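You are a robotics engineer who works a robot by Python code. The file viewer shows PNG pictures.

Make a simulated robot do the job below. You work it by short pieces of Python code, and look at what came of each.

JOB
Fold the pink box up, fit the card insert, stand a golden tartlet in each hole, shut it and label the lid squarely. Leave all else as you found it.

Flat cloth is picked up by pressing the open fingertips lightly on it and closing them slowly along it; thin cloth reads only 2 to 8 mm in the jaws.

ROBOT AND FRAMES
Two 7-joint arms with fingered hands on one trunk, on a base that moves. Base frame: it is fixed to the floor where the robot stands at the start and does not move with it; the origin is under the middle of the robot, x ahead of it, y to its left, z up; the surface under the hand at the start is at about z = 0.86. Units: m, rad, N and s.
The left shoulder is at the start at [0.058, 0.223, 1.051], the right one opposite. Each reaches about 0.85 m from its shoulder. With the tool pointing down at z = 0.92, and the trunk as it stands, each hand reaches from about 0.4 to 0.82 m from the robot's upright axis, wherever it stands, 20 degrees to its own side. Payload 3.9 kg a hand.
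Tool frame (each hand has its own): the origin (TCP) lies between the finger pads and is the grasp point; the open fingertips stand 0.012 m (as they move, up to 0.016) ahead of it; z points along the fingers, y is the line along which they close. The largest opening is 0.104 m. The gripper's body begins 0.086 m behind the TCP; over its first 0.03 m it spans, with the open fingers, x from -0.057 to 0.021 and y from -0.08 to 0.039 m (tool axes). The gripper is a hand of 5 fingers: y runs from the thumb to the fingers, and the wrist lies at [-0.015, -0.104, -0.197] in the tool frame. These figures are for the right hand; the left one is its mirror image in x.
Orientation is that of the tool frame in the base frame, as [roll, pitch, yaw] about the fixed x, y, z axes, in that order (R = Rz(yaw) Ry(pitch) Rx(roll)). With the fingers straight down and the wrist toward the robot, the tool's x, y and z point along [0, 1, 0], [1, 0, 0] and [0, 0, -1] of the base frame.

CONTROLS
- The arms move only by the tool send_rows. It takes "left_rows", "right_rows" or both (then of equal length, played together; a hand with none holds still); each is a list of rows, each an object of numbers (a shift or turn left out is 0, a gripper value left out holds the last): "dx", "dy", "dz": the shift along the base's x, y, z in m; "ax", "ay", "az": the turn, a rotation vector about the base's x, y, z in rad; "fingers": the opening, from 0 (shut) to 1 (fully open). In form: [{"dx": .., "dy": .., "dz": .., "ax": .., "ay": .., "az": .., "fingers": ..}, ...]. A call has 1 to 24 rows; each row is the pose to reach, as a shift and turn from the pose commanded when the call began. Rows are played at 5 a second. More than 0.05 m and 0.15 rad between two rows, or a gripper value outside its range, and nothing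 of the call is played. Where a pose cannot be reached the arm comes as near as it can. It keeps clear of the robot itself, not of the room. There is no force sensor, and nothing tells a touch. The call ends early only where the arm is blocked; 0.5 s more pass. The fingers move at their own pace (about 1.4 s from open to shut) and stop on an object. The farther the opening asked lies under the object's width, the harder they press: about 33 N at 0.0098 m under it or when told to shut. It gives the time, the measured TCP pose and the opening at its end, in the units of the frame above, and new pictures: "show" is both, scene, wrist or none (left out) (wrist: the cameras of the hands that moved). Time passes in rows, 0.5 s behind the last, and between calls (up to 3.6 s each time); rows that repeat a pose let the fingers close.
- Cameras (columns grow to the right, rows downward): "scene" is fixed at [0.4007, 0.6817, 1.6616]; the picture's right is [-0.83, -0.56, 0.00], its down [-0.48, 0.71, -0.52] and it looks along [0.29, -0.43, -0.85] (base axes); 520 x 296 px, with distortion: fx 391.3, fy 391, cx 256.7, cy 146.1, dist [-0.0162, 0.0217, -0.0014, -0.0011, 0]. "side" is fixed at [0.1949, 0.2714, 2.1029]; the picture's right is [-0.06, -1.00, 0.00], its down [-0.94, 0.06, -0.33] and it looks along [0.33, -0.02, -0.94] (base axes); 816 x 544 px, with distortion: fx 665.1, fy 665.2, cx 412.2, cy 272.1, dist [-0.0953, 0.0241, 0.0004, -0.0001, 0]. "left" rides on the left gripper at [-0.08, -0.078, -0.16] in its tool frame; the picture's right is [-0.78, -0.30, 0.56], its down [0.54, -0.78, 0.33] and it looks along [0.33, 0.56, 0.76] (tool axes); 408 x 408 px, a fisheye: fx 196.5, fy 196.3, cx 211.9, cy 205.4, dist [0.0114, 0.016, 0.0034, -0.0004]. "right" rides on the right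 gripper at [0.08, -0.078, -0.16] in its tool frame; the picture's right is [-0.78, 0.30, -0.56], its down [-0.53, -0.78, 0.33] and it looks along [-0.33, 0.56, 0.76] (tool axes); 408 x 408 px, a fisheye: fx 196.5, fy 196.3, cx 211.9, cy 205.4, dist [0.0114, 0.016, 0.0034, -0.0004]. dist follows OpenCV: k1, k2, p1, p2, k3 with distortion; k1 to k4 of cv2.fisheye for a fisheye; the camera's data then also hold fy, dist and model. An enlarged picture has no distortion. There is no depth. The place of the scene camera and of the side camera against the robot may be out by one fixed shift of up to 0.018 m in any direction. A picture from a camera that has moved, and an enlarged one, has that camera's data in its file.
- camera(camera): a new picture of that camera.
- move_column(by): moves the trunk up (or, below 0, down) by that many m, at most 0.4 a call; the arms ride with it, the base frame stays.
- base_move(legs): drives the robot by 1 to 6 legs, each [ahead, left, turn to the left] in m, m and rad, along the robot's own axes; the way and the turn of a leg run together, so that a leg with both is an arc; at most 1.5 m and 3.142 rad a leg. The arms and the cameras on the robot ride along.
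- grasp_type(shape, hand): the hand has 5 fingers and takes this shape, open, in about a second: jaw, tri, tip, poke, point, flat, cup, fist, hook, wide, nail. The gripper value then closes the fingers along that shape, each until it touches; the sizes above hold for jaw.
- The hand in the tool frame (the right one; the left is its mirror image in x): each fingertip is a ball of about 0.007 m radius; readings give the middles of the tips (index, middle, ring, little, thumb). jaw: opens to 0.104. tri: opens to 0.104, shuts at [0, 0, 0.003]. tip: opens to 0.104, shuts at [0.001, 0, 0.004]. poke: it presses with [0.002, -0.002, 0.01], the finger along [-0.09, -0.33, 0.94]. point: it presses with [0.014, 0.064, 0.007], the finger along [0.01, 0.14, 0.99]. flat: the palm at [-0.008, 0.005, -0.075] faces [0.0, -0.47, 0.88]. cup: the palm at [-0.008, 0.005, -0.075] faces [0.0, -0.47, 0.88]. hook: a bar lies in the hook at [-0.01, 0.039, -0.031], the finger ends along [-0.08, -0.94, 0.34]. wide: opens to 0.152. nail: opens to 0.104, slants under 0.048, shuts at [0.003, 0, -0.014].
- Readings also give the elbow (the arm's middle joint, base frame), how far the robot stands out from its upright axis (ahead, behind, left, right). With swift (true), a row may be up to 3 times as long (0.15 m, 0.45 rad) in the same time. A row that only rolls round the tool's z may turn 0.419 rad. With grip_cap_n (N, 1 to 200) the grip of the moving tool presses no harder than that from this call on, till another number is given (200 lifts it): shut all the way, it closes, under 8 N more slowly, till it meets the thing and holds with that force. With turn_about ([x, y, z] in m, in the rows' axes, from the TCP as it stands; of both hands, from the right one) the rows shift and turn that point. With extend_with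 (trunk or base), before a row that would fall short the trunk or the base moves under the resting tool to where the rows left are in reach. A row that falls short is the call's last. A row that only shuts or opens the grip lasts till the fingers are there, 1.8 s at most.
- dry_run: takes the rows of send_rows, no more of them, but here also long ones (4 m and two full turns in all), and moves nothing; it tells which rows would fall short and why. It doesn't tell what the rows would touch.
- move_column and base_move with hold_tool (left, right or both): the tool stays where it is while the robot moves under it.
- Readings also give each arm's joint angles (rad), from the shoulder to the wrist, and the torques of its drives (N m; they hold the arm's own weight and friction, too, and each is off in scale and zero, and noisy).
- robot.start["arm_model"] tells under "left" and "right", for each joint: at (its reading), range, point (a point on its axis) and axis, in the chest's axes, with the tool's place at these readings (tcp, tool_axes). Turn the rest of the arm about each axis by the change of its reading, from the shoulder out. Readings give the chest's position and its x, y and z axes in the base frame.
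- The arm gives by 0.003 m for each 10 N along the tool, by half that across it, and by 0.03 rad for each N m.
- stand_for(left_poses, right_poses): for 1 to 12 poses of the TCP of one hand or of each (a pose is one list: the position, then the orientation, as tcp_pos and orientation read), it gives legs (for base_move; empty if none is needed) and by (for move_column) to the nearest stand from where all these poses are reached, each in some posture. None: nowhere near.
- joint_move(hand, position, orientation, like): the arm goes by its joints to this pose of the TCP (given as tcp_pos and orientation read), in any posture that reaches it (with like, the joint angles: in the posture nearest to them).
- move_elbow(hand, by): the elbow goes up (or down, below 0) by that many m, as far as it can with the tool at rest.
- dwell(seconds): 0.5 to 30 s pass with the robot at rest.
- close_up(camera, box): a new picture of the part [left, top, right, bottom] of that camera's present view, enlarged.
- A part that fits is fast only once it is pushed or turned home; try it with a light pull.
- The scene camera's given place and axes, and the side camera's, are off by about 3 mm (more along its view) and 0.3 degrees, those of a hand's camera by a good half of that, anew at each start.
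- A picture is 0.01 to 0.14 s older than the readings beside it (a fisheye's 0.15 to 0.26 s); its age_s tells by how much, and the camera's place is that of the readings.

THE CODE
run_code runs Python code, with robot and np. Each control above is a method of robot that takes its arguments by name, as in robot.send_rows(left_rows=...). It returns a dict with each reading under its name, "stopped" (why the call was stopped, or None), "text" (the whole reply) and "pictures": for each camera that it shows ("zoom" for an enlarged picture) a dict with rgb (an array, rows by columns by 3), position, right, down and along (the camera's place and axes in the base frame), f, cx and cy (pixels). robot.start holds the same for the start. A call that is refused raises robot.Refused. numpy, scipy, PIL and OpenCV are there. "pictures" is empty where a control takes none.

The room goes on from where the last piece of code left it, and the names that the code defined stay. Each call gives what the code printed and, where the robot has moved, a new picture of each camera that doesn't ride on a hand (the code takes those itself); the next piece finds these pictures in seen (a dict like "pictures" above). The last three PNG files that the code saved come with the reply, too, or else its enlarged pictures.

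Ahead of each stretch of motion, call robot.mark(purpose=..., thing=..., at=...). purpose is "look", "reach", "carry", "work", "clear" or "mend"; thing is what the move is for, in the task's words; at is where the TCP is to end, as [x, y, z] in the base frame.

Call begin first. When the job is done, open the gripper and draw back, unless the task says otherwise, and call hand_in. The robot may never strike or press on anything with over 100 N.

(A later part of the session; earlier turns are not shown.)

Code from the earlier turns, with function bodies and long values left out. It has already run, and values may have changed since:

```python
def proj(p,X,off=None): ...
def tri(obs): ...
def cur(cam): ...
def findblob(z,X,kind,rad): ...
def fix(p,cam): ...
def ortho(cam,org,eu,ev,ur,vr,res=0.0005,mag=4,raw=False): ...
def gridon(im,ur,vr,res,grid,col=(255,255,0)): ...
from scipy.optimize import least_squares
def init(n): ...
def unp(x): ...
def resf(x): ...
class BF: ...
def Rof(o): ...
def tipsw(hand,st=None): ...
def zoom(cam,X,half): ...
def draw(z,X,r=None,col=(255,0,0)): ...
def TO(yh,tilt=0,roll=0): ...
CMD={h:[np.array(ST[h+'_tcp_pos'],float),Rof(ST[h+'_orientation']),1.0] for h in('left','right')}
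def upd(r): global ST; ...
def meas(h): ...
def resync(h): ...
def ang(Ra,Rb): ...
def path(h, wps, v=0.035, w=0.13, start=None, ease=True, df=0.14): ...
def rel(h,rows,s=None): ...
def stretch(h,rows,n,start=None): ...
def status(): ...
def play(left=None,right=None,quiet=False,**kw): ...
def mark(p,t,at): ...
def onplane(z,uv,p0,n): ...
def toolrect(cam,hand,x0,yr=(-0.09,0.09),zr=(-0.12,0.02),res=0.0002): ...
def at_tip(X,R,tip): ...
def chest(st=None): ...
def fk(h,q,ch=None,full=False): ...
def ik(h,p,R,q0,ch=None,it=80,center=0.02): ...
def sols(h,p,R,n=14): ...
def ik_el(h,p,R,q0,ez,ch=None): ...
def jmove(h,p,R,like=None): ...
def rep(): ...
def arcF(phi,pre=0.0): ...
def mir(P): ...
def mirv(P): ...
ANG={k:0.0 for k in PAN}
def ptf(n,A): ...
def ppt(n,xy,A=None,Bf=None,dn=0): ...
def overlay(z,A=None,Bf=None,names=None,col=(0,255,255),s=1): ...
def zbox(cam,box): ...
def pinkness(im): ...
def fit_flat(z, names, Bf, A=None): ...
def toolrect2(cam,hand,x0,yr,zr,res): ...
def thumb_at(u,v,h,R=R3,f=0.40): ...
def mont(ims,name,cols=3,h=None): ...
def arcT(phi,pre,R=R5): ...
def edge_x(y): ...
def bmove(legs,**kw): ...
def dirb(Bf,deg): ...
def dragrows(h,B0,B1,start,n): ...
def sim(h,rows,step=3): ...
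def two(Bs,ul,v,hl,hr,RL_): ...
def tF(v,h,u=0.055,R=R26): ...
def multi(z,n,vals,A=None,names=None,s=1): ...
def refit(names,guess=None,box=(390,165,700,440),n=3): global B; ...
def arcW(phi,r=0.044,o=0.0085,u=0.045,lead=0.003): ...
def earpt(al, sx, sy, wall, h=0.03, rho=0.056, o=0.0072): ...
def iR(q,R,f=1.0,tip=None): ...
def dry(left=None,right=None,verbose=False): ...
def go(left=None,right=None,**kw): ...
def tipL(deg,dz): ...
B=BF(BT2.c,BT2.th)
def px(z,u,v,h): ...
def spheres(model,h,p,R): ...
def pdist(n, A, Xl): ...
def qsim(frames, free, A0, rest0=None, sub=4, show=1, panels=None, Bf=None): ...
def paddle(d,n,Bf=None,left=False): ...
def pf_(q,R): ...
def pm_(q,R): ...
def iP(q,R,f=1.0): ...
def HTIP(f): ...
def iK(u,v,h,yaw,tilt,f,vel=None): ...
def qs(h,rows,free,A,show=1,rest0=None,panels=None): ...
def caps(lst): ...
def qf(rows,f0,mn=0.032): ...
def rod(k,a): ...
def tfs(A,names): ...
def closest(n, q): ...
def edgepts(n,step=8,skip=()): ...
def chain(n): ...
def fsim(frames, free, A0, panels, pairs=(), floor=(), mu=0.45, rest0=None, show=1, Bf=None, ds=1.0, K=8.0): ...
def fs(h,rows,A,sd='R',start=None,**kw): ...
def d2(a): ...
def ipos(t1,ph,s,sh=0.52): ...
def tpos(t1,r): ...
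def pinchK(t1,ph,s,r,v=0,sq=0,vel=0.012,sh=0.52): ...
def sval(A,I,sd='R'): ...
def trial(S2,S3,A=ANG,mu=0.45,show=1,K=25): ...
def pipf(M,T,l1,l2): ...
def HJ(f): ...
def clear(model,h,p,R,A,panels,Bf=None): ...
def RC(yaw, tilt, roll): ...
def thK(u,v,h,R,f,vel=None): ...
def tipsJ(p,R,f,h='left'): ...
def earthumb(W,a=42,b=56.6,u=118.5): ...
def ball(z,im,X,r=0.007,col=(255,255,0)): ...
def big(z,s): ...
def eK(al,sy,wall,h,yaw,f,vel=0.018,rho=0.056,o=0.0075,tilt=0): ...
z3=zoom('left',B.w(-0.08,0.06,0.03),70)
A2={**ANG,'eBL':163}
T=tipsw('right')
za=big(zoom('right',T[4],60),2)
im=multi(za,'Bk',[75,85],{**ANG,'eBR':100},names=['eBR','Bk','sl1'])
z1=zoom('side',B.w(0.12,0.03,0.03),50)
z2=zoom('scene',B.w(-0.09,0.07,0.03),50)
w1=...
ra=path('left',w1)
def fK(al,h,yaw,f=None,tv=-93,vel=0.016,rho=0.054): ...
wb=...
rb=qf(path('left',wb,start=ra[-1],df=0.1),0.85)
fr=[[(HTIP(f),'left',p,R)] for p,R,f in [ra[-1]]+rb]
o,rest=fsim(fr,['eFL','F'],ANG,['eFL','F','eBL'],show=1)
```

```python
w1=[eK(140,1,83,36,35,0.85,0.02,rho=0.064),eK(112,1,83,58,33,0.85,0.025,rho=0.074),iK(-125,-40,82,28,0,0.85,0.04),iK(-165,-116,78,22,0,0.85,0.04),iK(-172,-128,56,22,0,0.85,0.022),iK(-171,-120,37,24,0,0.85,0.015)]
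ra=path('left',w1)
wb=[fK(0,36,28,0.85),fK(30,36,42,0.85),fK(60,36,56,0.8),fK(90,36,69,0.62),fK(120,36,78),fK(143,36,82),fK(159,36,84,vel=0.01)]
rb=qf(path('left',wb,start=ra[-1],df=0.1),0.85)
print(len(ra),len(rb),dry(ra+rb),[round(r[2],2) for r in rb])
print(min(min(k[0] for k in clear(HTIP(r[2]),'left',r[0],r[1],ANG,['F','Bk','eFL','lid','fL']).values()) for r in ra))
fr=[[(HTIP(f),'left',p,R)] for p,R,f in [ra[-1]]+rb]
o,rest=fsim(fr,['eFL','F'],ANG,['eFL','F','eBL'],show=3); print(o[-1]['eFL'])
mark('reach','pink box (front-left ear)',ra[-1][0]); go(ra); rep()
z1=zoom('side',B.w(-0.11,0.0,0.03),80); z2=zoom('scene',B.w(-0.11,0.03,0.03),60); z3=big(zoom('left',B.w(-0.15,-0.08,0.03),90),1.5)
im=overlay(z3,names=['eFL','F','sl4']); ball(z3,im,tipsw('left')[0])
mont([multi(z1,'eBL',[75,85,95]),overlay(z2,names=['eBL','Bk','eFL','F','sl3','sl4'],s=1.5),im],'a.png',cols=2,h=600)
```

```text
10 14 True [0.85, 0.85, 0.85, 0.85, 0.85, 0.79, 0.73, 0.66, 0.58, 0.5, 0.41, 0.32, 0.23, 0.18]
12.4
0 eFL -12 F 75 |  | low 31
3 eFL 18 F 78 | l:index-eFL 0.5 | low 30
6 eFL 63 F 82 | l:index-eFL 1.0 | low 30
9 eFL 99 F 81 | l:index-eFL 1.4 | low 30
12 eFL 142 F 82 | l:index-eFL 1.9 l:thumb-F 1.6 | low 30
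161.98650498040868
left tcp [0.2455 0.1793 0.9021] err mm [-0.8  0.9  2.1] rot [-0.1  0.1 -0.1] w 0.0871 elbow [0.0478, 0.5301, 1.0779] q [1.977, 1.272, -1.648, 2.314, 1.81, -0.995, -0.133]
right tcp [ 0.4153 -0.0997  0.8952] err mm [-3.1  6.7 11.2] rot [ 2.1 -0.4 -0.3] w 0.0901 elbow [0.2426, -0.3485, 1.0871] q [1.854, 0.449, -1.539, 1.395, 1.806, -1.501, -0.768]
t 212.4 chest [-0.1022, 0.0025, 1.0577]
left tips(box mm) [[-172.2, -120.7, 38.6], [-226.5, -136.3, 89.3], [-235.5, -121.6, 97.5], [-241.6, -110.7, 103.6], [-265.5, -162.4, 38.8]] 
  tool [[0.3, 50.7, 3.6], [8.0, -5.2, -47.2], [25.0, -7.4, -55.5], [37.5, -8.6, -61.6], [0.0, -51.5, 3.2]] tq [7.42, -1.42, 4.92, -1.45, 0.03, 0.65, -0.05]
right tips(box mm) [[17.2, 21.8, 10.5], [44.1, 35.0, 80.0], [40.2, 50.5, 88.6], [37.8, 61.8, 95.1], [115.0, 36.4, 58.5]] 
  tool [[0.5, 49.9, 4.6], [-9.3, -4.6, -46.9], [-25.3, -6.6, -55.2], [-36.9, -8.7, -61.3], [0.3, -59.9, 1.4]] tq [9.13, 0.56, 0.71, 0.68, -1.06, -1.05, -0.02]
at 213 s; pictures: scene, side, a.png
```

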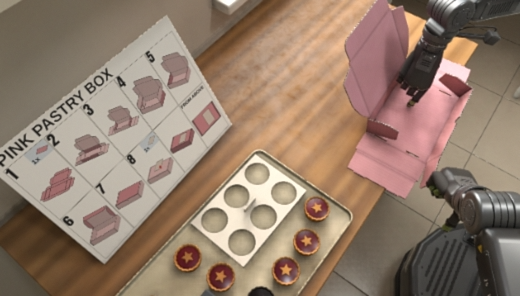

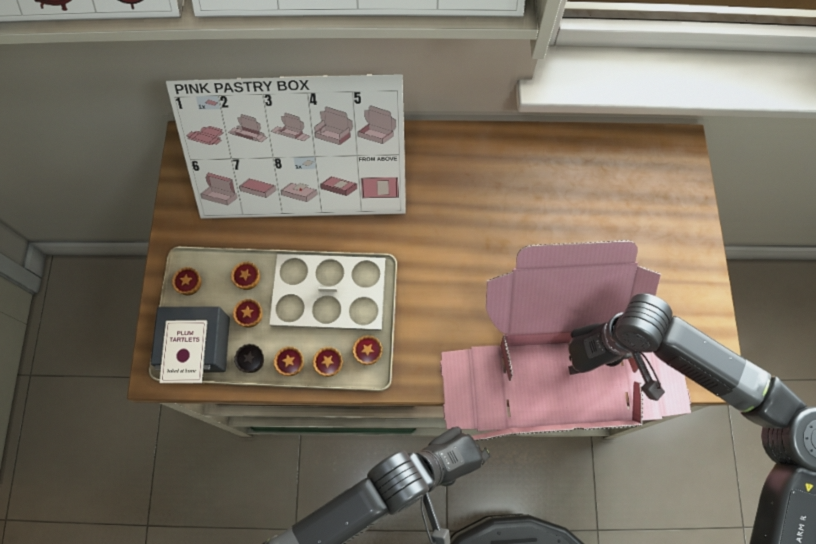

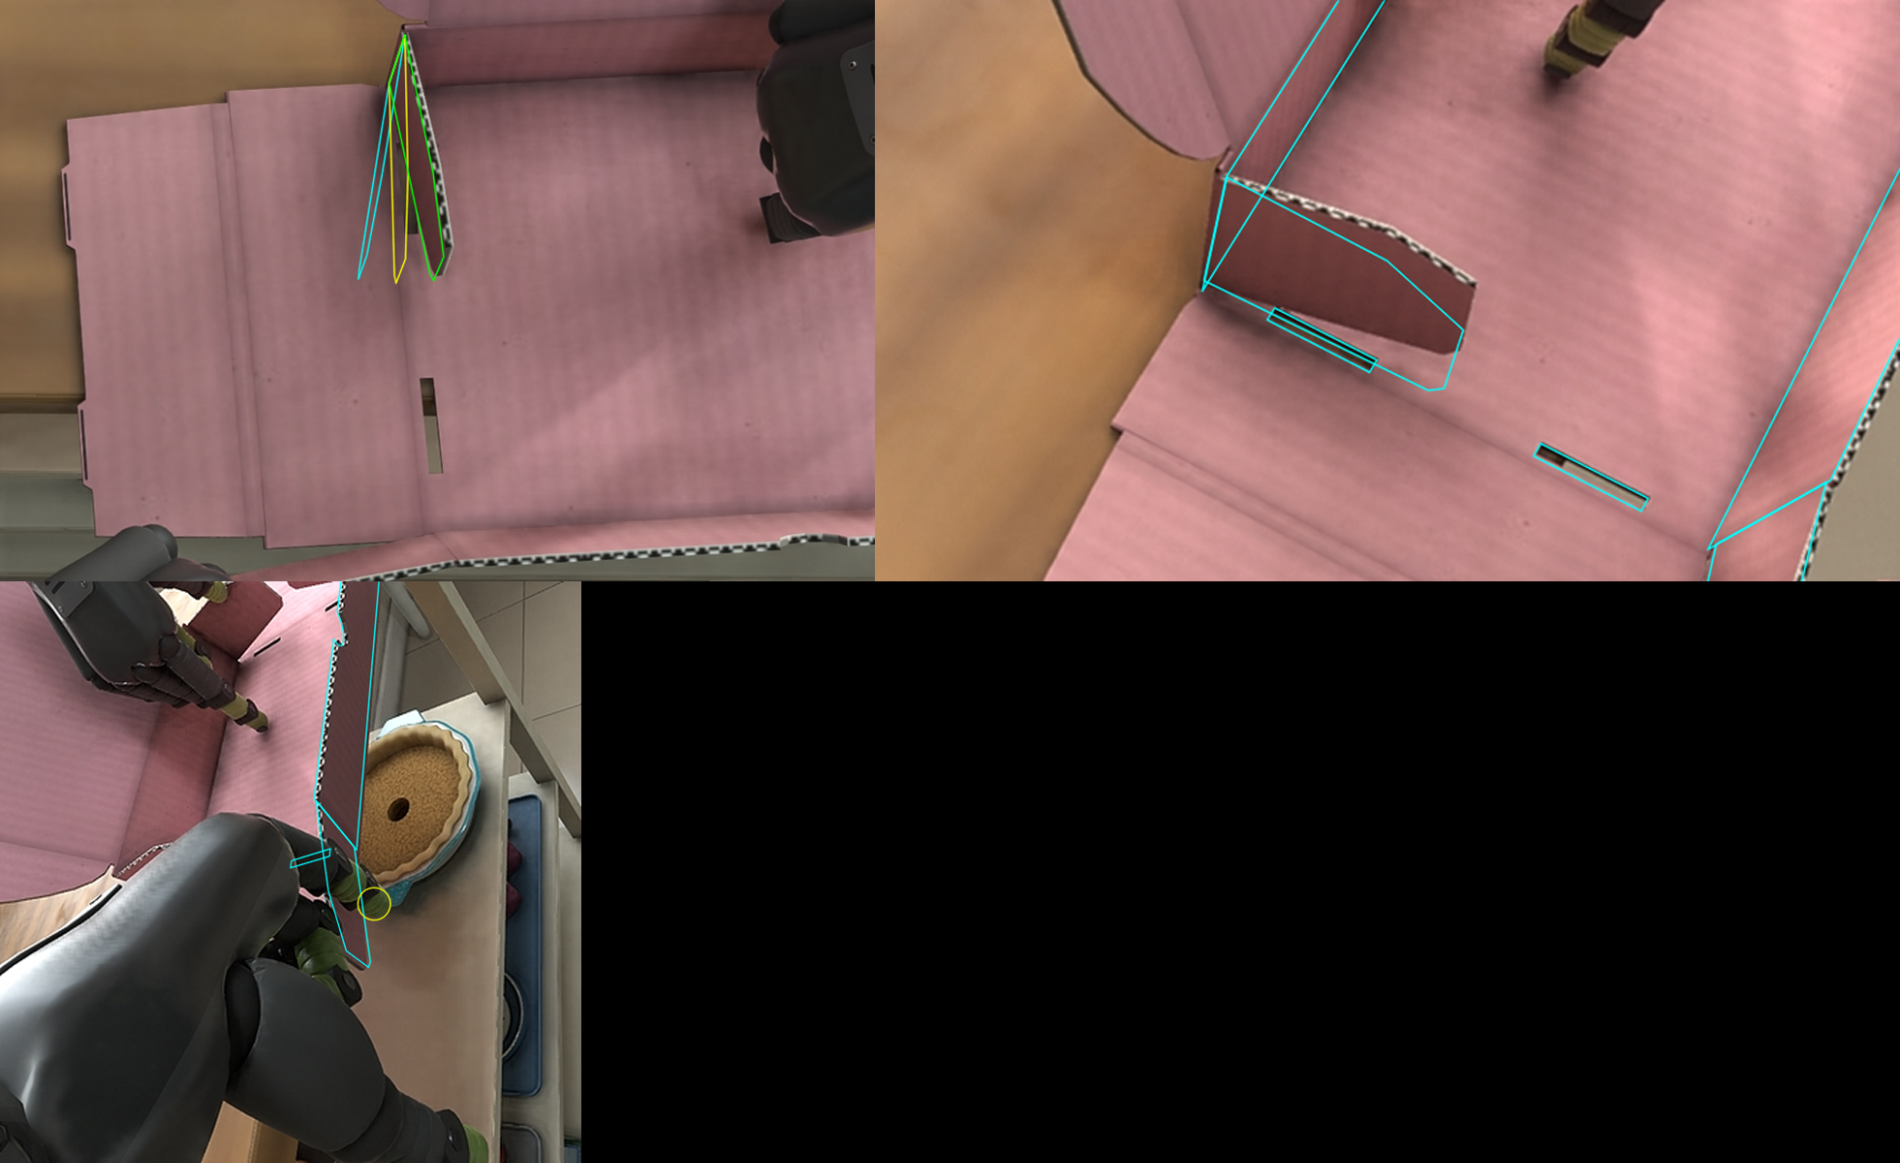

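```python
ANG.update(eBL=96,Bk=82)
wc=[fK(140,40,83,tv=-99,vel=0.02,rho=0.064),fK(112,64,76,tv=-104,vel=0.025,rho=0.074),iK(-160,-36,84,58,6,0.8,0.04),iK(-228,-56,52,34,20,1,0.04),iK(-252,-60,4,24,25,1,0.03)]
rc=qf(path('left',wc,start=rb[-1],df=0.14),rb[-1][2])
A2={**ANG,'eFL':88}
for r in rc: print(np.round(B.l(r[0]+r[1]@np.array([0,0.007+0.0517*r[2],0.003]))*1000),round(r[2],2),sorted([k for k in clear(HTIP(r[2]),'left',r[0],r[1],A2,['F','eFL','eBL','iL','oL']).items() if k[0]!='floor'],key=lambda k:k[1][0])[:2])
print(len(rb),len(rc),dry(rb+rc))
```

```text
[-68. -55.  36.] 0.25 [('F', (-3.7, 'thumb')), ('eFL', (21.1, 'curl'))]
[-71. -44.  39.] 0.39 [('F', (-1.8, 'thumb')), ('eFL', (20.8, 'curl'))]
[-77. -33.  47.] 0.52 [('F', (0.6, 'thumb')), ('eFL', (20.5, 'thumb'))]
[-93. -23.  63.] 0.66 [('F', (8.3, 'thumb')), ('eFL', (10.3, 'thumb'))]
[-115.  -24.   73.] 0.72 [('eFL', (9.2, 'index')), ('F', (29.5, 'thumb'))]
[-143.  -32.   81.] 0.77 [('eFL', (26.2, 'index')), ('eBL', (56.5, 'index'))]
[-166.  -37.   85.] 0.82 [('eFL', (47.2, 'index')), ('F', (72.7, 'index'))]
[-187.  -43.   81.] 0.87 [('eFL', (64.8, 'index')), ('iL', (72.3, 'index'))]
[-206.  -48.   71.] 0.92 [('iL', (62.6, 'index')), ('oL', (69.9, 'index'))]
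[-221.  -53.   59.] 1.0 [('iL', (50.2, 'index')), ('oL', (67.4, 'index'))]
[-235.  -58.   43.] 1.0 [('iL', (34.2, 'index')), ('oL', (67.3, 'index'))]
[-247.  -60.   18.] 1.0 [('iL', (15.0, 'index')), ('oL', (68.6, 'index'))]
[-252.  -60.    4.] 1.0 [('iL', (12.2, 'index')), ('oL', (71.6, 'index'))]
14 13 True
at 215 s; pictures: scene, side
```

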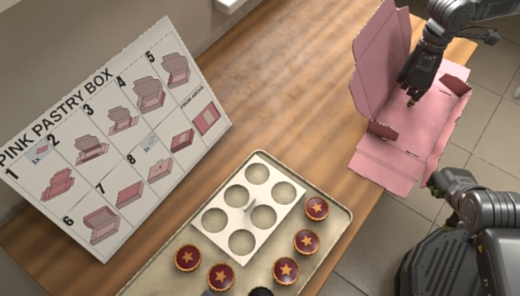

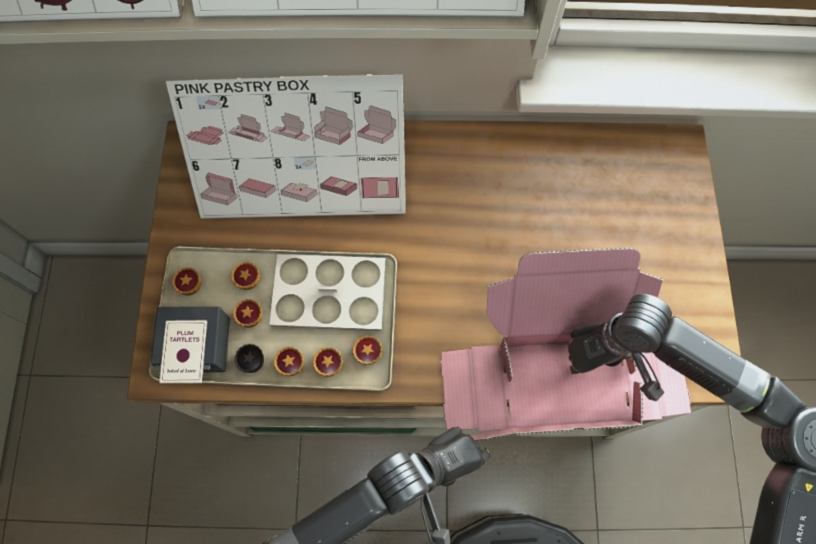

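```python
mark('work','pink box (fold the front-left ear)',rb[-1][0]); go(rb,quiet=True)
mark('reach','pink box (left side wall)',rc[-1][0]); go(rc); rep()
z1=zoom('side',B.w(-0.12,-0.01,0.03),85); z2=zoom('scene',B.w(-0.13,-0.01,0.03),60)
A2={**ANG,'eFL':88}
mont([multi(z1,'eFL',[78,88,98],names=['eFL','F','sl4','iL']),overlay(z2,A2,names=['eBL','Bk','eFL','F','sl3','sl4','iL'],s=1.5)],'a.png',cols=2,h=600)
```

```text
left tcp [0.3075 0.2651 0.8439] err mm [2.5 2.6 2. ] rot [-0.3  0.1 -0.1] w 0.096 elbow [-0.0208, 0.5514, 1.045] q [1.649, 1.508, -1.714, 1.972, 2.531, -0.696, -1.299]
right tcp [ 0.4162 -0.0982  0.8944] err mm [-2.2  8.2 10.4] rot [ 2.  -0.4 -0.2] w 0.0924 elbow [0.2426, -0.3485, 1.0871] q [1.854, 0.449, -1.541, 1.395, 1.805, -1.499, -0.768]
t 222.0 chest [-0.102, 0.0023, 1.0592]
left tips(box mm) [[-256.2, -58.6, 6.3], [-329.6, -81.2, 24.5], [-341.7, -68.8, 30.8], [-350.9, -59.6, 37.1], [-351.5, -101.0, -43.0]] 
  tool [[-0.3, 57.1, 2.2], [8.7, -4.1, -46.9], [24.9, -6.9, -55.2], [37.0, -8.4, -62.9], [-0.2, -58.3, 2.2]] tq [6.29, 1.67, 5.83, -0.16, 0.63, 0.1, -0.11]
right tips(box mm) [[16.7, 21.9, 9.7], [42.6, 35.9, 79.2], [38.6, 51.4, 87.7], [36.2, 62.7, 94.3], [113.2, 36.0, 56.2]] 
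  tool [[1.4, 49.1, 4.9], [-9.3, -4.6, -46.9], [-25.3, -6.6, -55.2], [-36.9, -8.7, -61.3], [1.6, -58.9, 2.6]] tq [8.77, 0.85, 0.66, 0.65, -0.95, -1.0, 0.0]
at 223 s; pictures: scene, side, a.png
```

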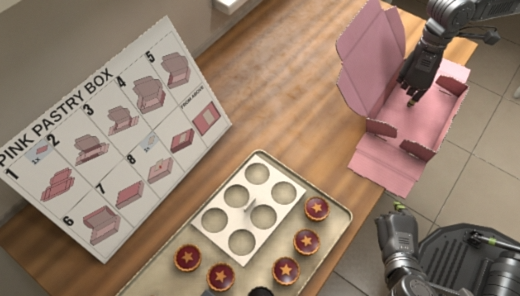

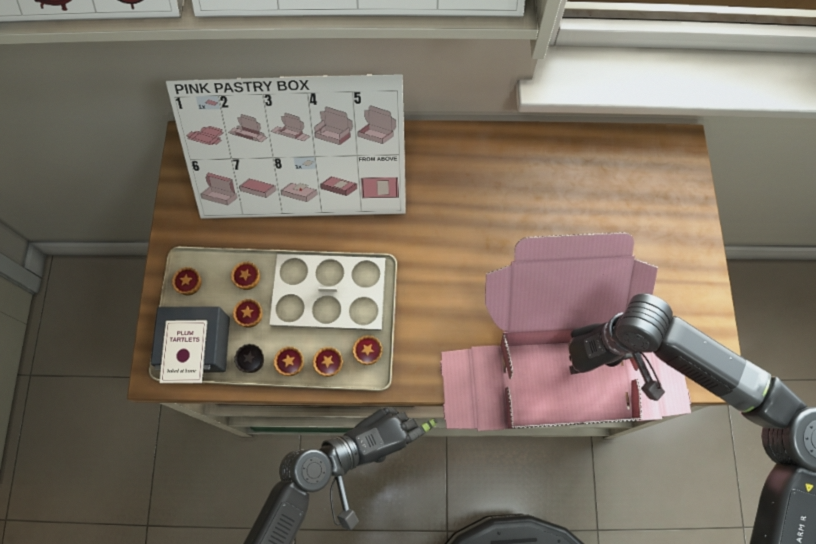

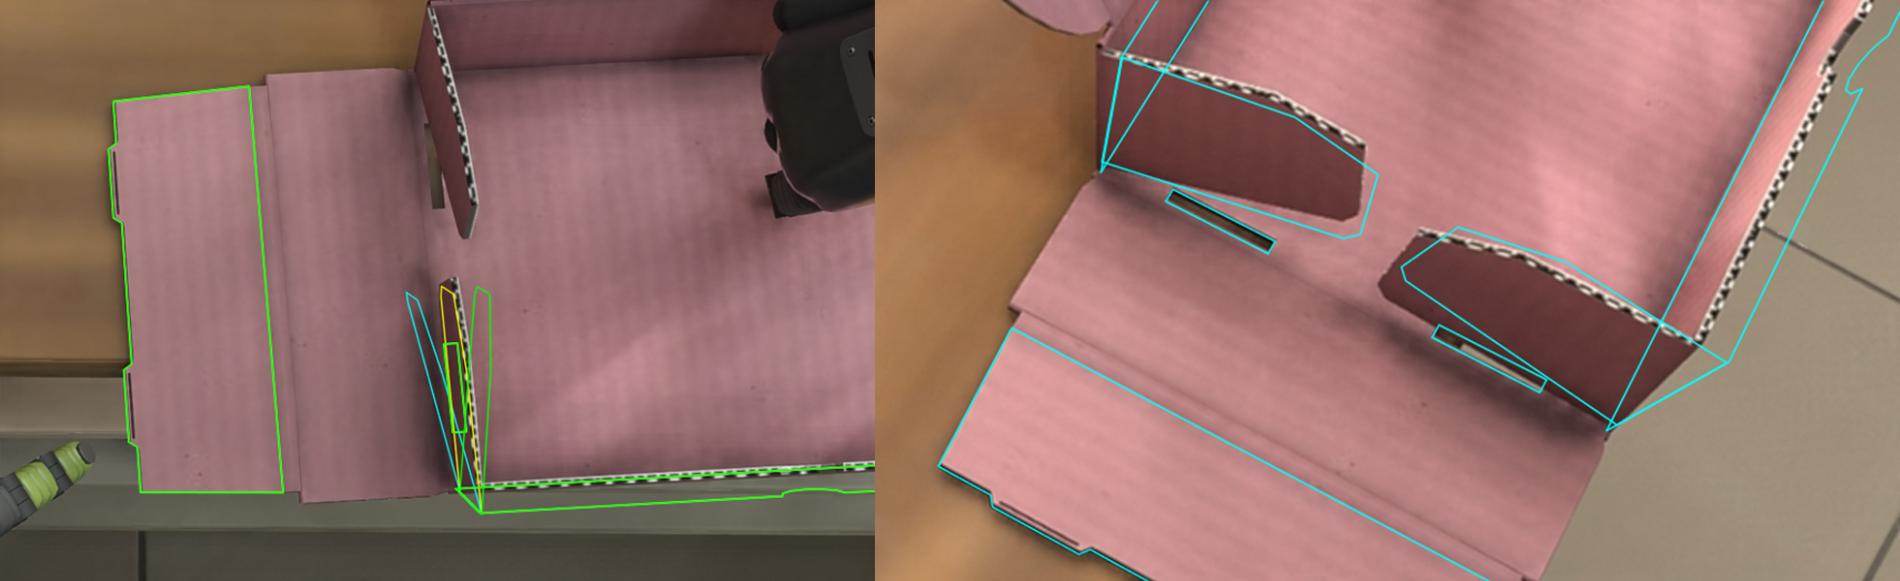

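```python
ANG.update(F=87,eFL=89,eBL=96,Bk=74)
z2=zoom('scene',B.w(-0.11,0.04,0.03),36); z3=zoom('left',B.w(-0.12,0.02,0.03),60)
T=tipsw('right'); za=big(zoom('right',T[4],60),1.5); im=multi(za,'eBR',[80,88],names=['eBR','sl1']); ball(za,im,T[4])
mont([multi(z2,'Bk',[70,76],names=['eBL','Bk'],s=1.6),multi(z3,'Bk',[70,76],names=['eBL','Bk','eFL','F'],s=1.5),im],'a.png',cols=2,h=600)
def mir(k): k=list(k); k[0]=-k[0]; k[3]=180-k[3]; return tuple(k)
S1=[(246,-58,-17,157,25,1,0.02),(224,-55,-23,157,25,1,0.014)]
S2=[(219,-54,-8,157,25,1,0.012),(216,-53,14,157,25,1,0.02),(205,-48,50,162,28,0.88,0.025),(170,-30,80,170,35,0.62,0.025),(138,-12,88,177,43,0.45,0.022),(117,-2,84,180,48,0.37,0.015)]
S3=[pinchK(77,98,33,46),pinchK(82,122,32,42,sq=1),pinchK(86,150,30,37,sq=2),pinchK(90,180,26,31,sq=2)]
def trialL(S12,S3,A,mu=0.45,show=2):
    r1=qf(path('left',[iK(*mir(k)) for k in S12]),CMD['left'][2]); r2=qf(path('left',[iK(*mir(k)) for k in S3],start=r1[-1]),r1[-1][2])
    o,rest=fs('left',r1+r2,A,sd='L',mu=mu,show=show); return r1,r2,o
r1,r2,o=trialL(S1+S2,S3,ANG,show=1); print(len(r1),len(r2),dry(r1+r2))
```

```text
0 oL 0 sL 0 iL 0 F 87 Bk 74 eFL 89 eBL 96 |  | low -52
1 oL 0 sL 0 iL 0 F 87 Bk 74 eFL 89 eBL 96 |  | low -64
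2 oL 0 sL 0 iL 0 F 87 Bk 74 eFL 89 eBL 96 |  | low -75
3 oL 0 sL 0 iL 0 F 87 Bk 74 eFL 89 eBL 96 |  | low -79
4 oL 1 sL 2 iL 2 F 87 Bk 74 eFL 89 eBL 96 | l:index-iL 8.3 | low -75
5 oL 7 sL 4 iL 4 F 87 Bk 74 eFL 89 eBL 96 | l:index-iL 0.4 | low -60
6 oL 15 sL 6 iL 5 F 87 Bk 74 eFL 89 eBL 96 | l:index-iL 0.5 | low -41
7 oL 24 sL 9 iL 7 F 87 Bk 74 eFL 89 eBL 96 | l:index-iL 0.6 | low -18
8 oL 30 sL 13 iL 11 F 87 Bk 74 eFL 89 eBL 96 | l:index-iL 0.7 | low -0
9 oL 37 sL 16 iL 14 F 87 Bk 74 eFL 89 eBL 96 | l:index-iL 0.8 | low 15
10 oL 45 sL 18 iL 15 F 87 Bk 74 eFL 89 eBL 96 | l:index-iL 1.3 | low 26
11 oL 53 sL 22 iL 17 F 87 Bk 74 eFL 89 eBL 96 | l:index-iL 1.5 | low 33
12 oL 60 sL 25 iL 20 F 87 Bk 74 eFL 89 eBL 96 | l:index-iL 1.8 | low 38
13 oL 64 sL 30 iL 24 F 87 Bk 74 eFL 89 eBL 96 | l:index-iL 2.1 | low 40
14 oL 67 sL 36 iL 29 F 87 Bk 74 eFL 89 eBL 96 | l:index-iL 2.4 | low 40
15 oL 70 sL 38 iL 31 F 87 Bk 74 eFL 89 eBL 96 | l:index-iL 2.5 | low 38
16 oL 73 sL 41 iL 33 F 87 Bk 74 eFL 89 eBL 96 | l:index-iL 2.7 | low 38
17 oL 79 sL 45 iL 37 F 87 Bk 74 eFL 89 eBL 96 | l:index-iL 3.0 | low 37
18 oL 81 sL 51 iL 42 F 87 Bk 77 eFL 89 eBL 101 | l:index-iL 4.8 eBL-iL 2.1 | low 38
19 oL 85 sL 56 iL 46 F 87 Bk 83 eFL 89 eBL 107 | l:index-iL 6.5 eBL-iL 4.0 | low 36
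20 oL 82 sL 63 iL 54 F 87 Bk 88 eFL 89 eBL 100 | l:thumb-oL 0.3 l:index-iL 5.8 eBL-iL 3.2 | low 36
21 oL 83 sL 69 iL 61 F 87 Bk 86 eFL 89 eBL 89 | l:thumb-oL 2.3 l:index-iL 5.0 eBL-iL 1.4 | low 34
22 oL 86 sL 76 iL 68 F 87 Bk 85 eFL 89 eBL 89 | l:thumb-oL 3.4 l:index-iL 5.6 eBL-oL 0.3 eBL-iL 1.8 | low 32
23 oL 90 sL 84 iL 81 F 87 Bk 84 eFL 89 eBL 92 | l:thumb-oL 5.9 l:thumb-sL 2.0 l:index-iL 7.1 eBL-sL 3.4 eBL-iL 1.5 | low 26
24 oL 90 sL 84 iL 90 F 87 Bk 85 eFL 90 eBL 92 | l:thumb-oL 15.6 l:thumb-sL 7.2 l:index-iL 31.0 eBL-sL 1.9 eBL-iL 1.0 iL-base 19.8 | low 23
15 9 True
at 227 s; pictures: scene, side, a.png
```

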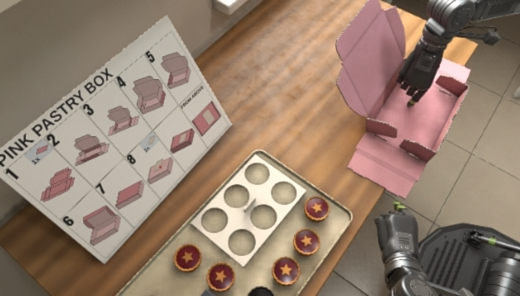

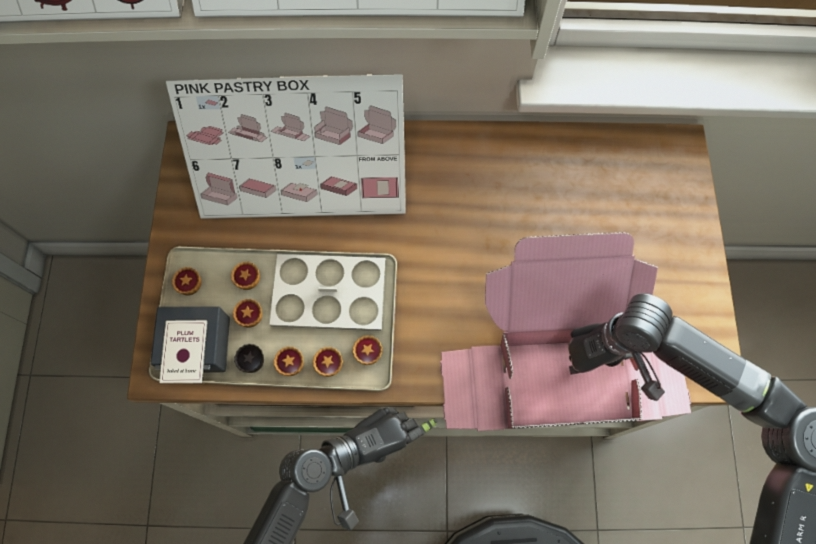

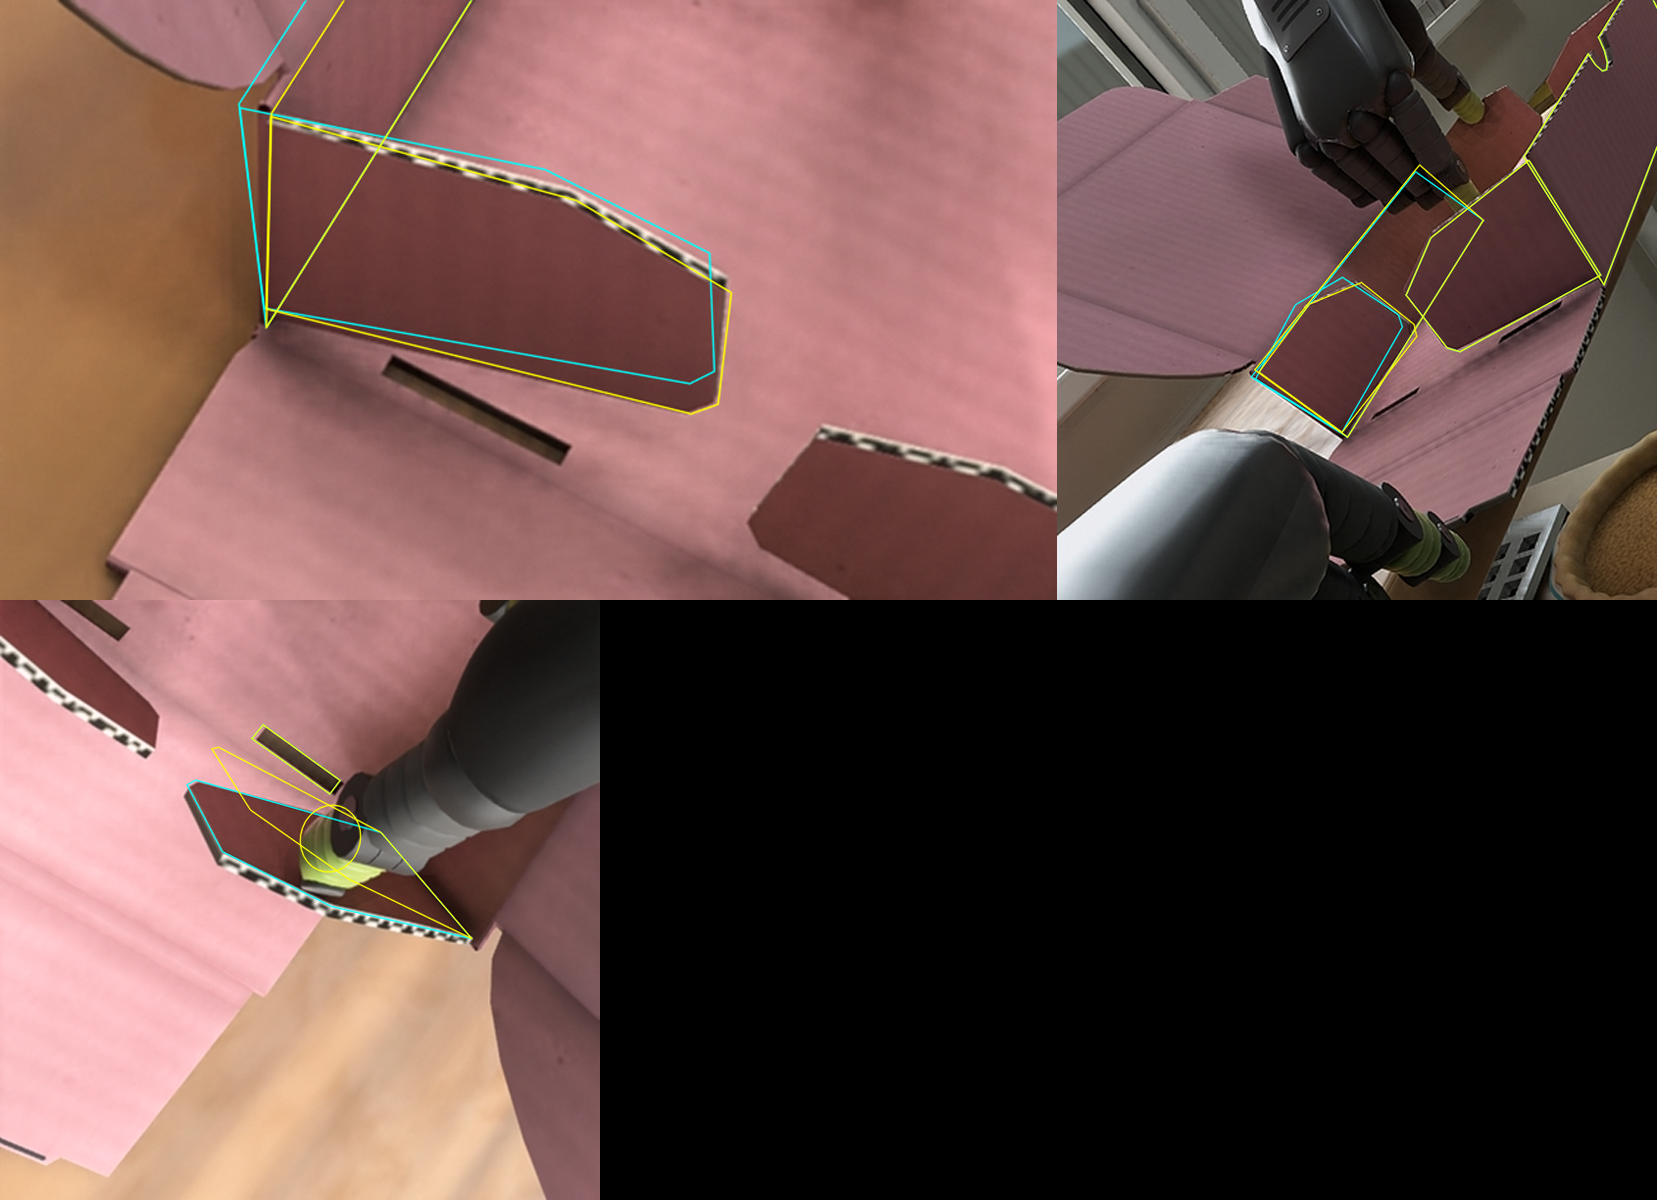

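```python
ANG.update(Bk=75,eBR=80)
S1=[(244,-59,-21,157,28,1,0.02),(220,-57,-27,157,28,1,0.014)]
S2=[(220,-56,-10,157,28,1,0.012),(218,-55,14,157,28,1,0.018),(204,-48,49,162,30,0.88,0.022),(169,-30,79,170,36,0.62,0.022),(137,-12,87,177,43,0.45,0.02),(116,-2,83,180,48,0.37,0.014)]
r1,r2,o=trialL(S1+S2,S3,ANG,show=1); print(len(r1),len(r2),dry(r1+r2))
for r in r1: 
    n,x,rd=spheres(HTIP(r[2]),'left',r[0],r[1]); on=(x[:,0]+rd>edge_x(x[:,1])); g=np.where(on,x[:,2]-rd-0.86,1); tr=(x[:,0]+rd>0.375)&(x[:,1]+rd>0.26); g2=np.where(tr,x[:,2]-rd-0.89,1)
    print(round(g.min()*1000),n[g.argmin()],round(g2.min()*1000),end=' | ')
```

```text
0 oL 0 sL 0 iL 0 F 87 Bk 75 eFL 89 eBL 96 |  | low -52
1 oL 0 sL 0 iL 0 F 87 Bk 75 eFL 89 eBL 96 |  | low -65
2 oL 0 sL 0 iL 0 F 87 Bk 75 eFL 89 eBL 96 |  | low -82
3 oL 0 sL 0 iL 0 F 87 Bk 75 eFL 89 eBL 96 |  | low -87
4 oL 0 sL 0 iL 0 F 87 Bk 75 eFL 89 eBL 96 |  | low -89
5 oL 3 sL 2 iL 1 F 87 Bk 75 eFL 89 eBL 96 | l:index-iL 0.1 | low -78
6 oL 7 sL 4 iL 4 F 87 Bk 75 eFL 89 eBL 96 | l:index-iL 0.3 | low -62
7 oL 14 sL 6 iL 5 F 87 Bk 75 eFL 89 eBL 96 | l:index-iL 0.4 | low -45
8 oL 22 sL 8 iL 7 F 87 Bk 75 eFL 89 eBL 96 | l:index-iL 0.6 | low -25
9 oL 28 sL 12 iL 10 F 87 Bk 75 eFL 89 eBL 96 | l:index-iL 0.7 | low -8
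10 oL 34 sL 15 iL 13 F 87 Bk 75 eFL 89 eBL 96 | l:index-iL 0.8 | low 6
11 oL 42 sL 17 iL 14 F 87 Bk 75 eFL 89 eBL 96 | l:index-iL 1.2 | low 18
12 oL 49 sL 19 iL 15 F 87 Bk 75 eFL 89 eBL 96 | l:index-iL 1.4 | low 27
13 oL 56 sL 22 iL 17 F 87 Bk 75 eFL 89 eBL 96 | l:index-iL 1.6 | low 33
14 oL 62 sL 26 iL 20 F 87 Bk 75 eFL 89 eBL 96 | l:index-iL 1.9 | low 38
15 oL 66 sL 31 iL 24 F 87 Bk 75 eFL 89 eBL 96 | l:index-iL 2.2 | low 39
16 oL 69 sL 36 iL 29 F 87 Bk 75 eFL 89 eBL 96 | l:index-iL 2.5 | low 39
17 oL 71 sL 38 iL 30 F 87 Bk 75 eFL 89 eBL 96 | l:index-iL 2.6 | low 37
18 oL 75 sL 40 iL 32 F 87 Bk 75 eFL 89 eBL 96 | l:index-iL 2.8 | low 37
19 oL 80 sL 45 iL 36 F 87 Bk 75 eFL 89 eBL 96 | l:index-iL 3.1 | low 37
20 oL 83 sL 51 iL 41 F 87 Bk 78 eFL 89 eBL 100 | l:index-iL 4.5 eBL-iL 1.6 | low 38
21 oL 87 sL 55 iL 46 F 87 Bk 82 eFL 89 eBL 106 | l:index-iL 6.1 eBL-iL 3.3 | low 37
22 oL 82 sL 63 iL 54 F 87 Bk 87 eFL 89 eBL 97 | l:thumb-oL 0.4 l:index-iL 5.3 eBL-iL 2.7 | low 36
23 oL 83 sL 69 iL 61 F 87 Bk 86 eFL 89 eBL 90 | l:thumb-oL 2.2 l:index-iL 5.0 eBL-iL 1.3 | low 34
24 oL 86 sL 76 iL 68 F 87 Bk 85 eFL 89 eBL 89 | l:thumb-oL 3.4 l:index-iL 5.6 eBL-oL 0.3 eBL-iL 1.6 | low 32
25 oL 90 sL 85 iL 81 F 87 Bk 85 eFL 89 eBL 92 | l:thumb-oL 5.9 l:thumb-sL 2.0 l:index-iL 7.0 eBL-sL 3.1 eBL-iL 1.3 | low 26
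26 oL 90 sL 84 iL 90 F 87 Bk 85 eFL 90 eBL 92 | l:thumb-oL 15.8 l:thumb-sL 7.3 l:index-iL 31.7 eBL-sL 1.7 eBL-iL 0.9 iL-base 20.2 | low 23
17 9 True
1000 palm 1000 | 1000 palm 1000 | 1000 palm 1000 | 1000 palm 1000 | 1000 palm 1000 | 1000 palm 1000 | 1000 palm 1000 | 1000 palm 1000 | 69 curl 1000 | 70 curl 79 | 78 curl 86 | 73 index 71 | 33 thumb 70 | 38 thumb 66 | 39 thumb 58 | 39 thumb 48 | 37 thumb 42 |
at 229 s; pictures: scene, side
```

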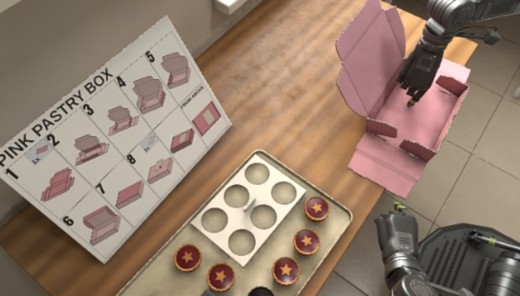

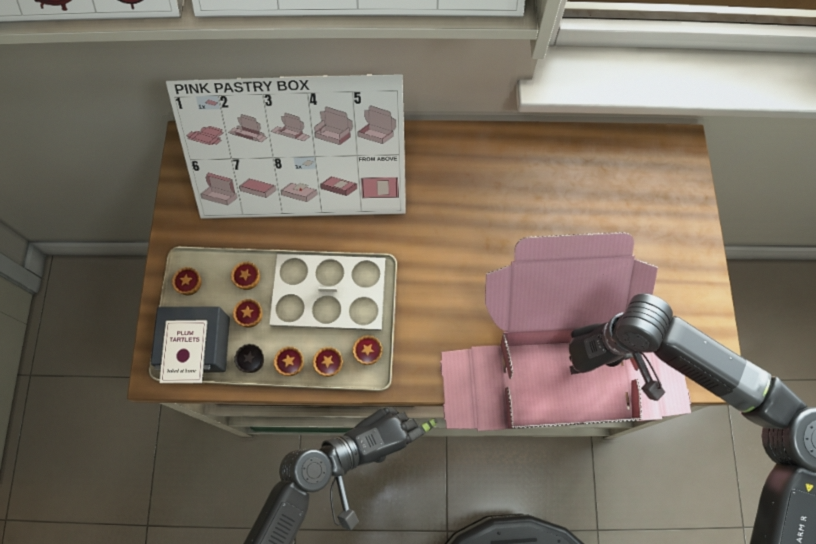

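```python
ra=path('left',[iK(*mir(k)) for k in S1]); rb=qf(path('left',[iK(*mir(k)) for k in S2],start=ra[-1]),1.0)
mark('reach','pink box (left side wall)',ra[-1][0]); go(ra,quiet=True); print(B.l(tipsw('left'))[0]*1000)
mark('work','pink box (raise the left side wall)',rb[-1][0]); go(rb); rep()
A2={**ANG,'oL':69,'sL':36,'iL':29}
def views(X,A,names,hand='left',half=(70,50,80)):
    z1=zoom('side',X,half[0]); z2=big(zoom('scene',X,half[1]),1.6); z3=big(zoom(hand,X,half[2]),1.5)
    return z1,z2,z3
def showv(zs,A,names,name='a.png'): mont([overlay(z,A,names=names) for z in zs],name,cols=2,h=620)
zs=views(B.w(-0.12,0,0.05),A2,None); showv(zs,A2,['oL','sL','iL','eFL','eBL'])
```

```text
[-222.525   -57.6061  -26.7909]
left tcp [0.3866 0.0977 0.9288] err mm [1.7 1.3 3.2] rot [-0.2  0.1 -0.3] w 0.0419 elbow [0.1436, 0.4655, 0.9686] q [1.342, 0.895, -1.194, 1.555, 2.756, -0.983, -1.449]
right tcp [ 0.4161 -0.0977  0.8943] err mm [-2.3  8.7 10.3] rot [ 1.9 -0.3 -0.3] w 0.0909 elbow [0.2391, -0.3468, 1.0822] q [1.859, 0.45, -1.538, 1.398, 1.806, -1.501, -0.764]
t 234.2 chest [-0.1006, 0.0021, 1.056]
left tips(box mm) [[-114.6, -0.7, 87.5], [-174.2, 8.8, 96.8], [-183.6, 24.9, 101.2], [-188.9, 35.9, 104.0], [-152.9, -0.2, 46.2]] 
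  tool [[-0.2, 28.9, 4.2], [8.9, -3.9, -46.4], [25.0, -7.0, -56.4], [35.9, -8.5, -62.3], [0.1, -27.4, 3.3]] tq [12.17, 1.94, 5.88, 1.1, 0.71, 0.41, -0.18]
right tips(box mm) [[16.2, 22.4, 9.6], [42.0, 35.9, 79.0], [38.0, 51.4, 87.6], [35.7, 62.7, 94.1], [113.0, 37.6, 57.6]] 
  tool [[0.8, 49.1, 4.8], [-9.3, -4.6, -46.9], [-25.3, -6.6, -55.2], [-36.9, -8.7, -61.3], [-0.1, -60.0, 1.6]] tq [9.58, 0.43, 0.37, 0.67, -1.09, -1.13, 0.04]
at 235 s; pictures: scene, side, a.png
```

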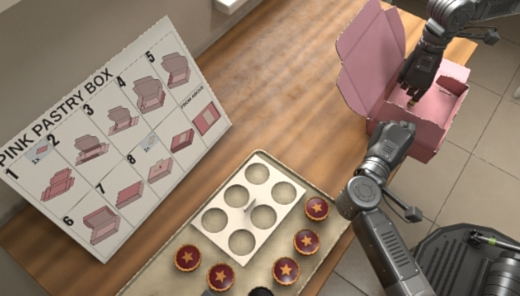

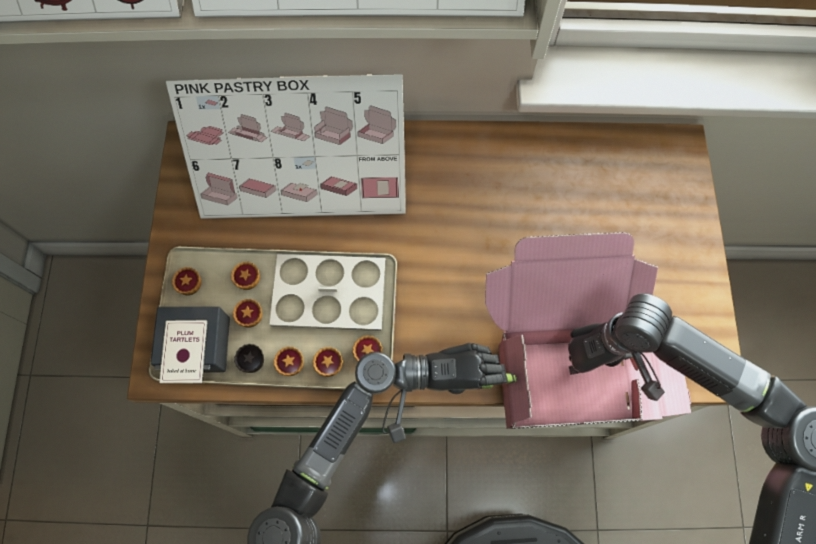

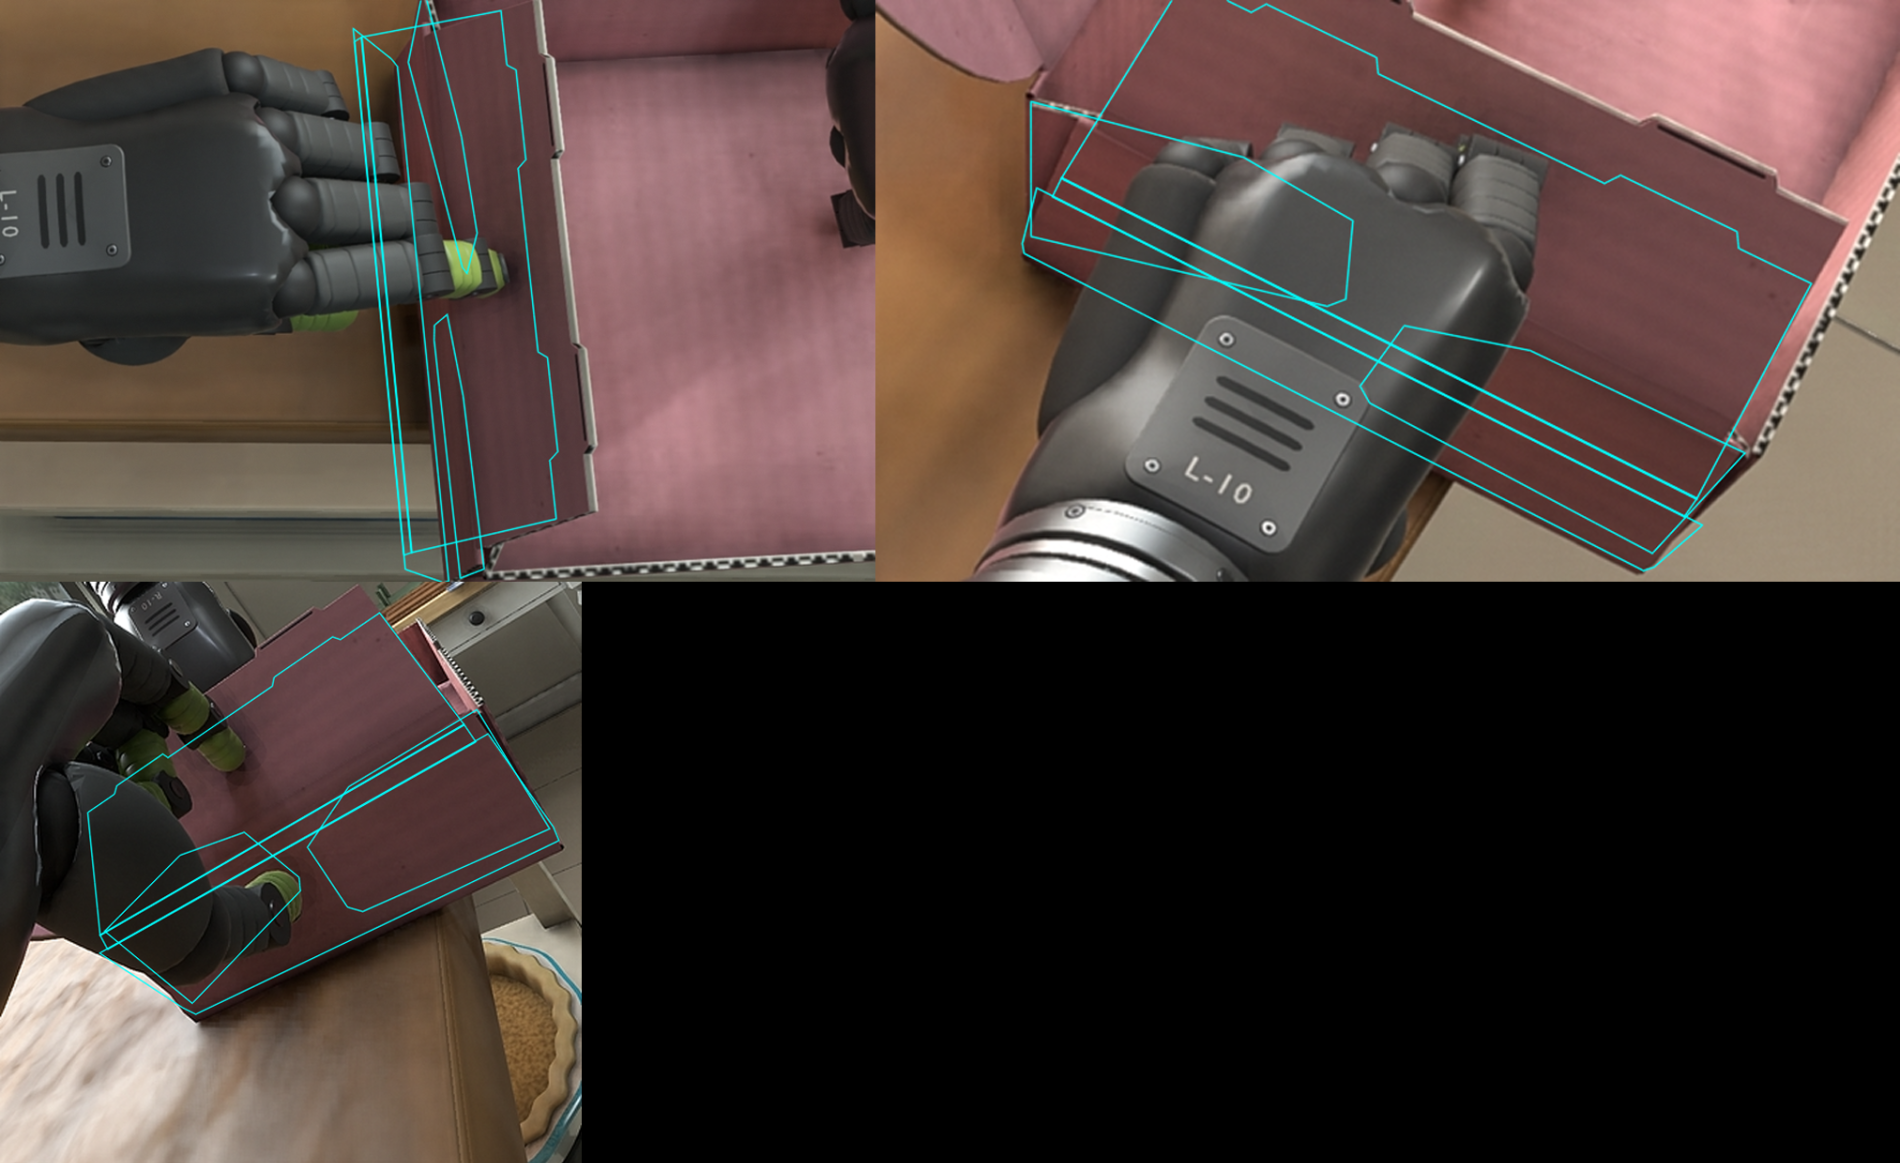

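```python
def fitA(obs,names,A):
    def rs(x):
        a={**A,**dict(zip(names,x))}; return np.concatenate([(proj(z,ppt(n,np.array([p],float),a))[0]-uv) for z,n,p,uv in obs]+[[0.1*(a[names[1]]-a[names[2]])]])
    s=least_squares(rs,[A[n] for n in names]); print(dict(zip(names,s.x.round(1))),s.fun.round(1)); return {**A,**dict(zip(names,s.x))}
obs=[(zs[0],'iL',(-230.5,-72),(557,477)),(zs[1],'iL',(-230.5,-72),(788,180))]
A3=fitA(obs,['oL','sL','iL'],A2)
zs=views(B.w(-0.11,0,0.06),A3,None,half=(80,56,90)); showv(zs,A3,['oL','sL','iL'])
print(sval(A3,[114.6,87.5],'L'))
```

```text
{'oL': np.float64(89.1), 'sL': np.float64(16.3), 'iL': np.float64(16.3)} [ 0.3 -0.2  1.3  1.1  0. ]
(np.float64(24.513564462643497), np.float64(10.881450369907403))
at 238 s; pictures: a.png
```

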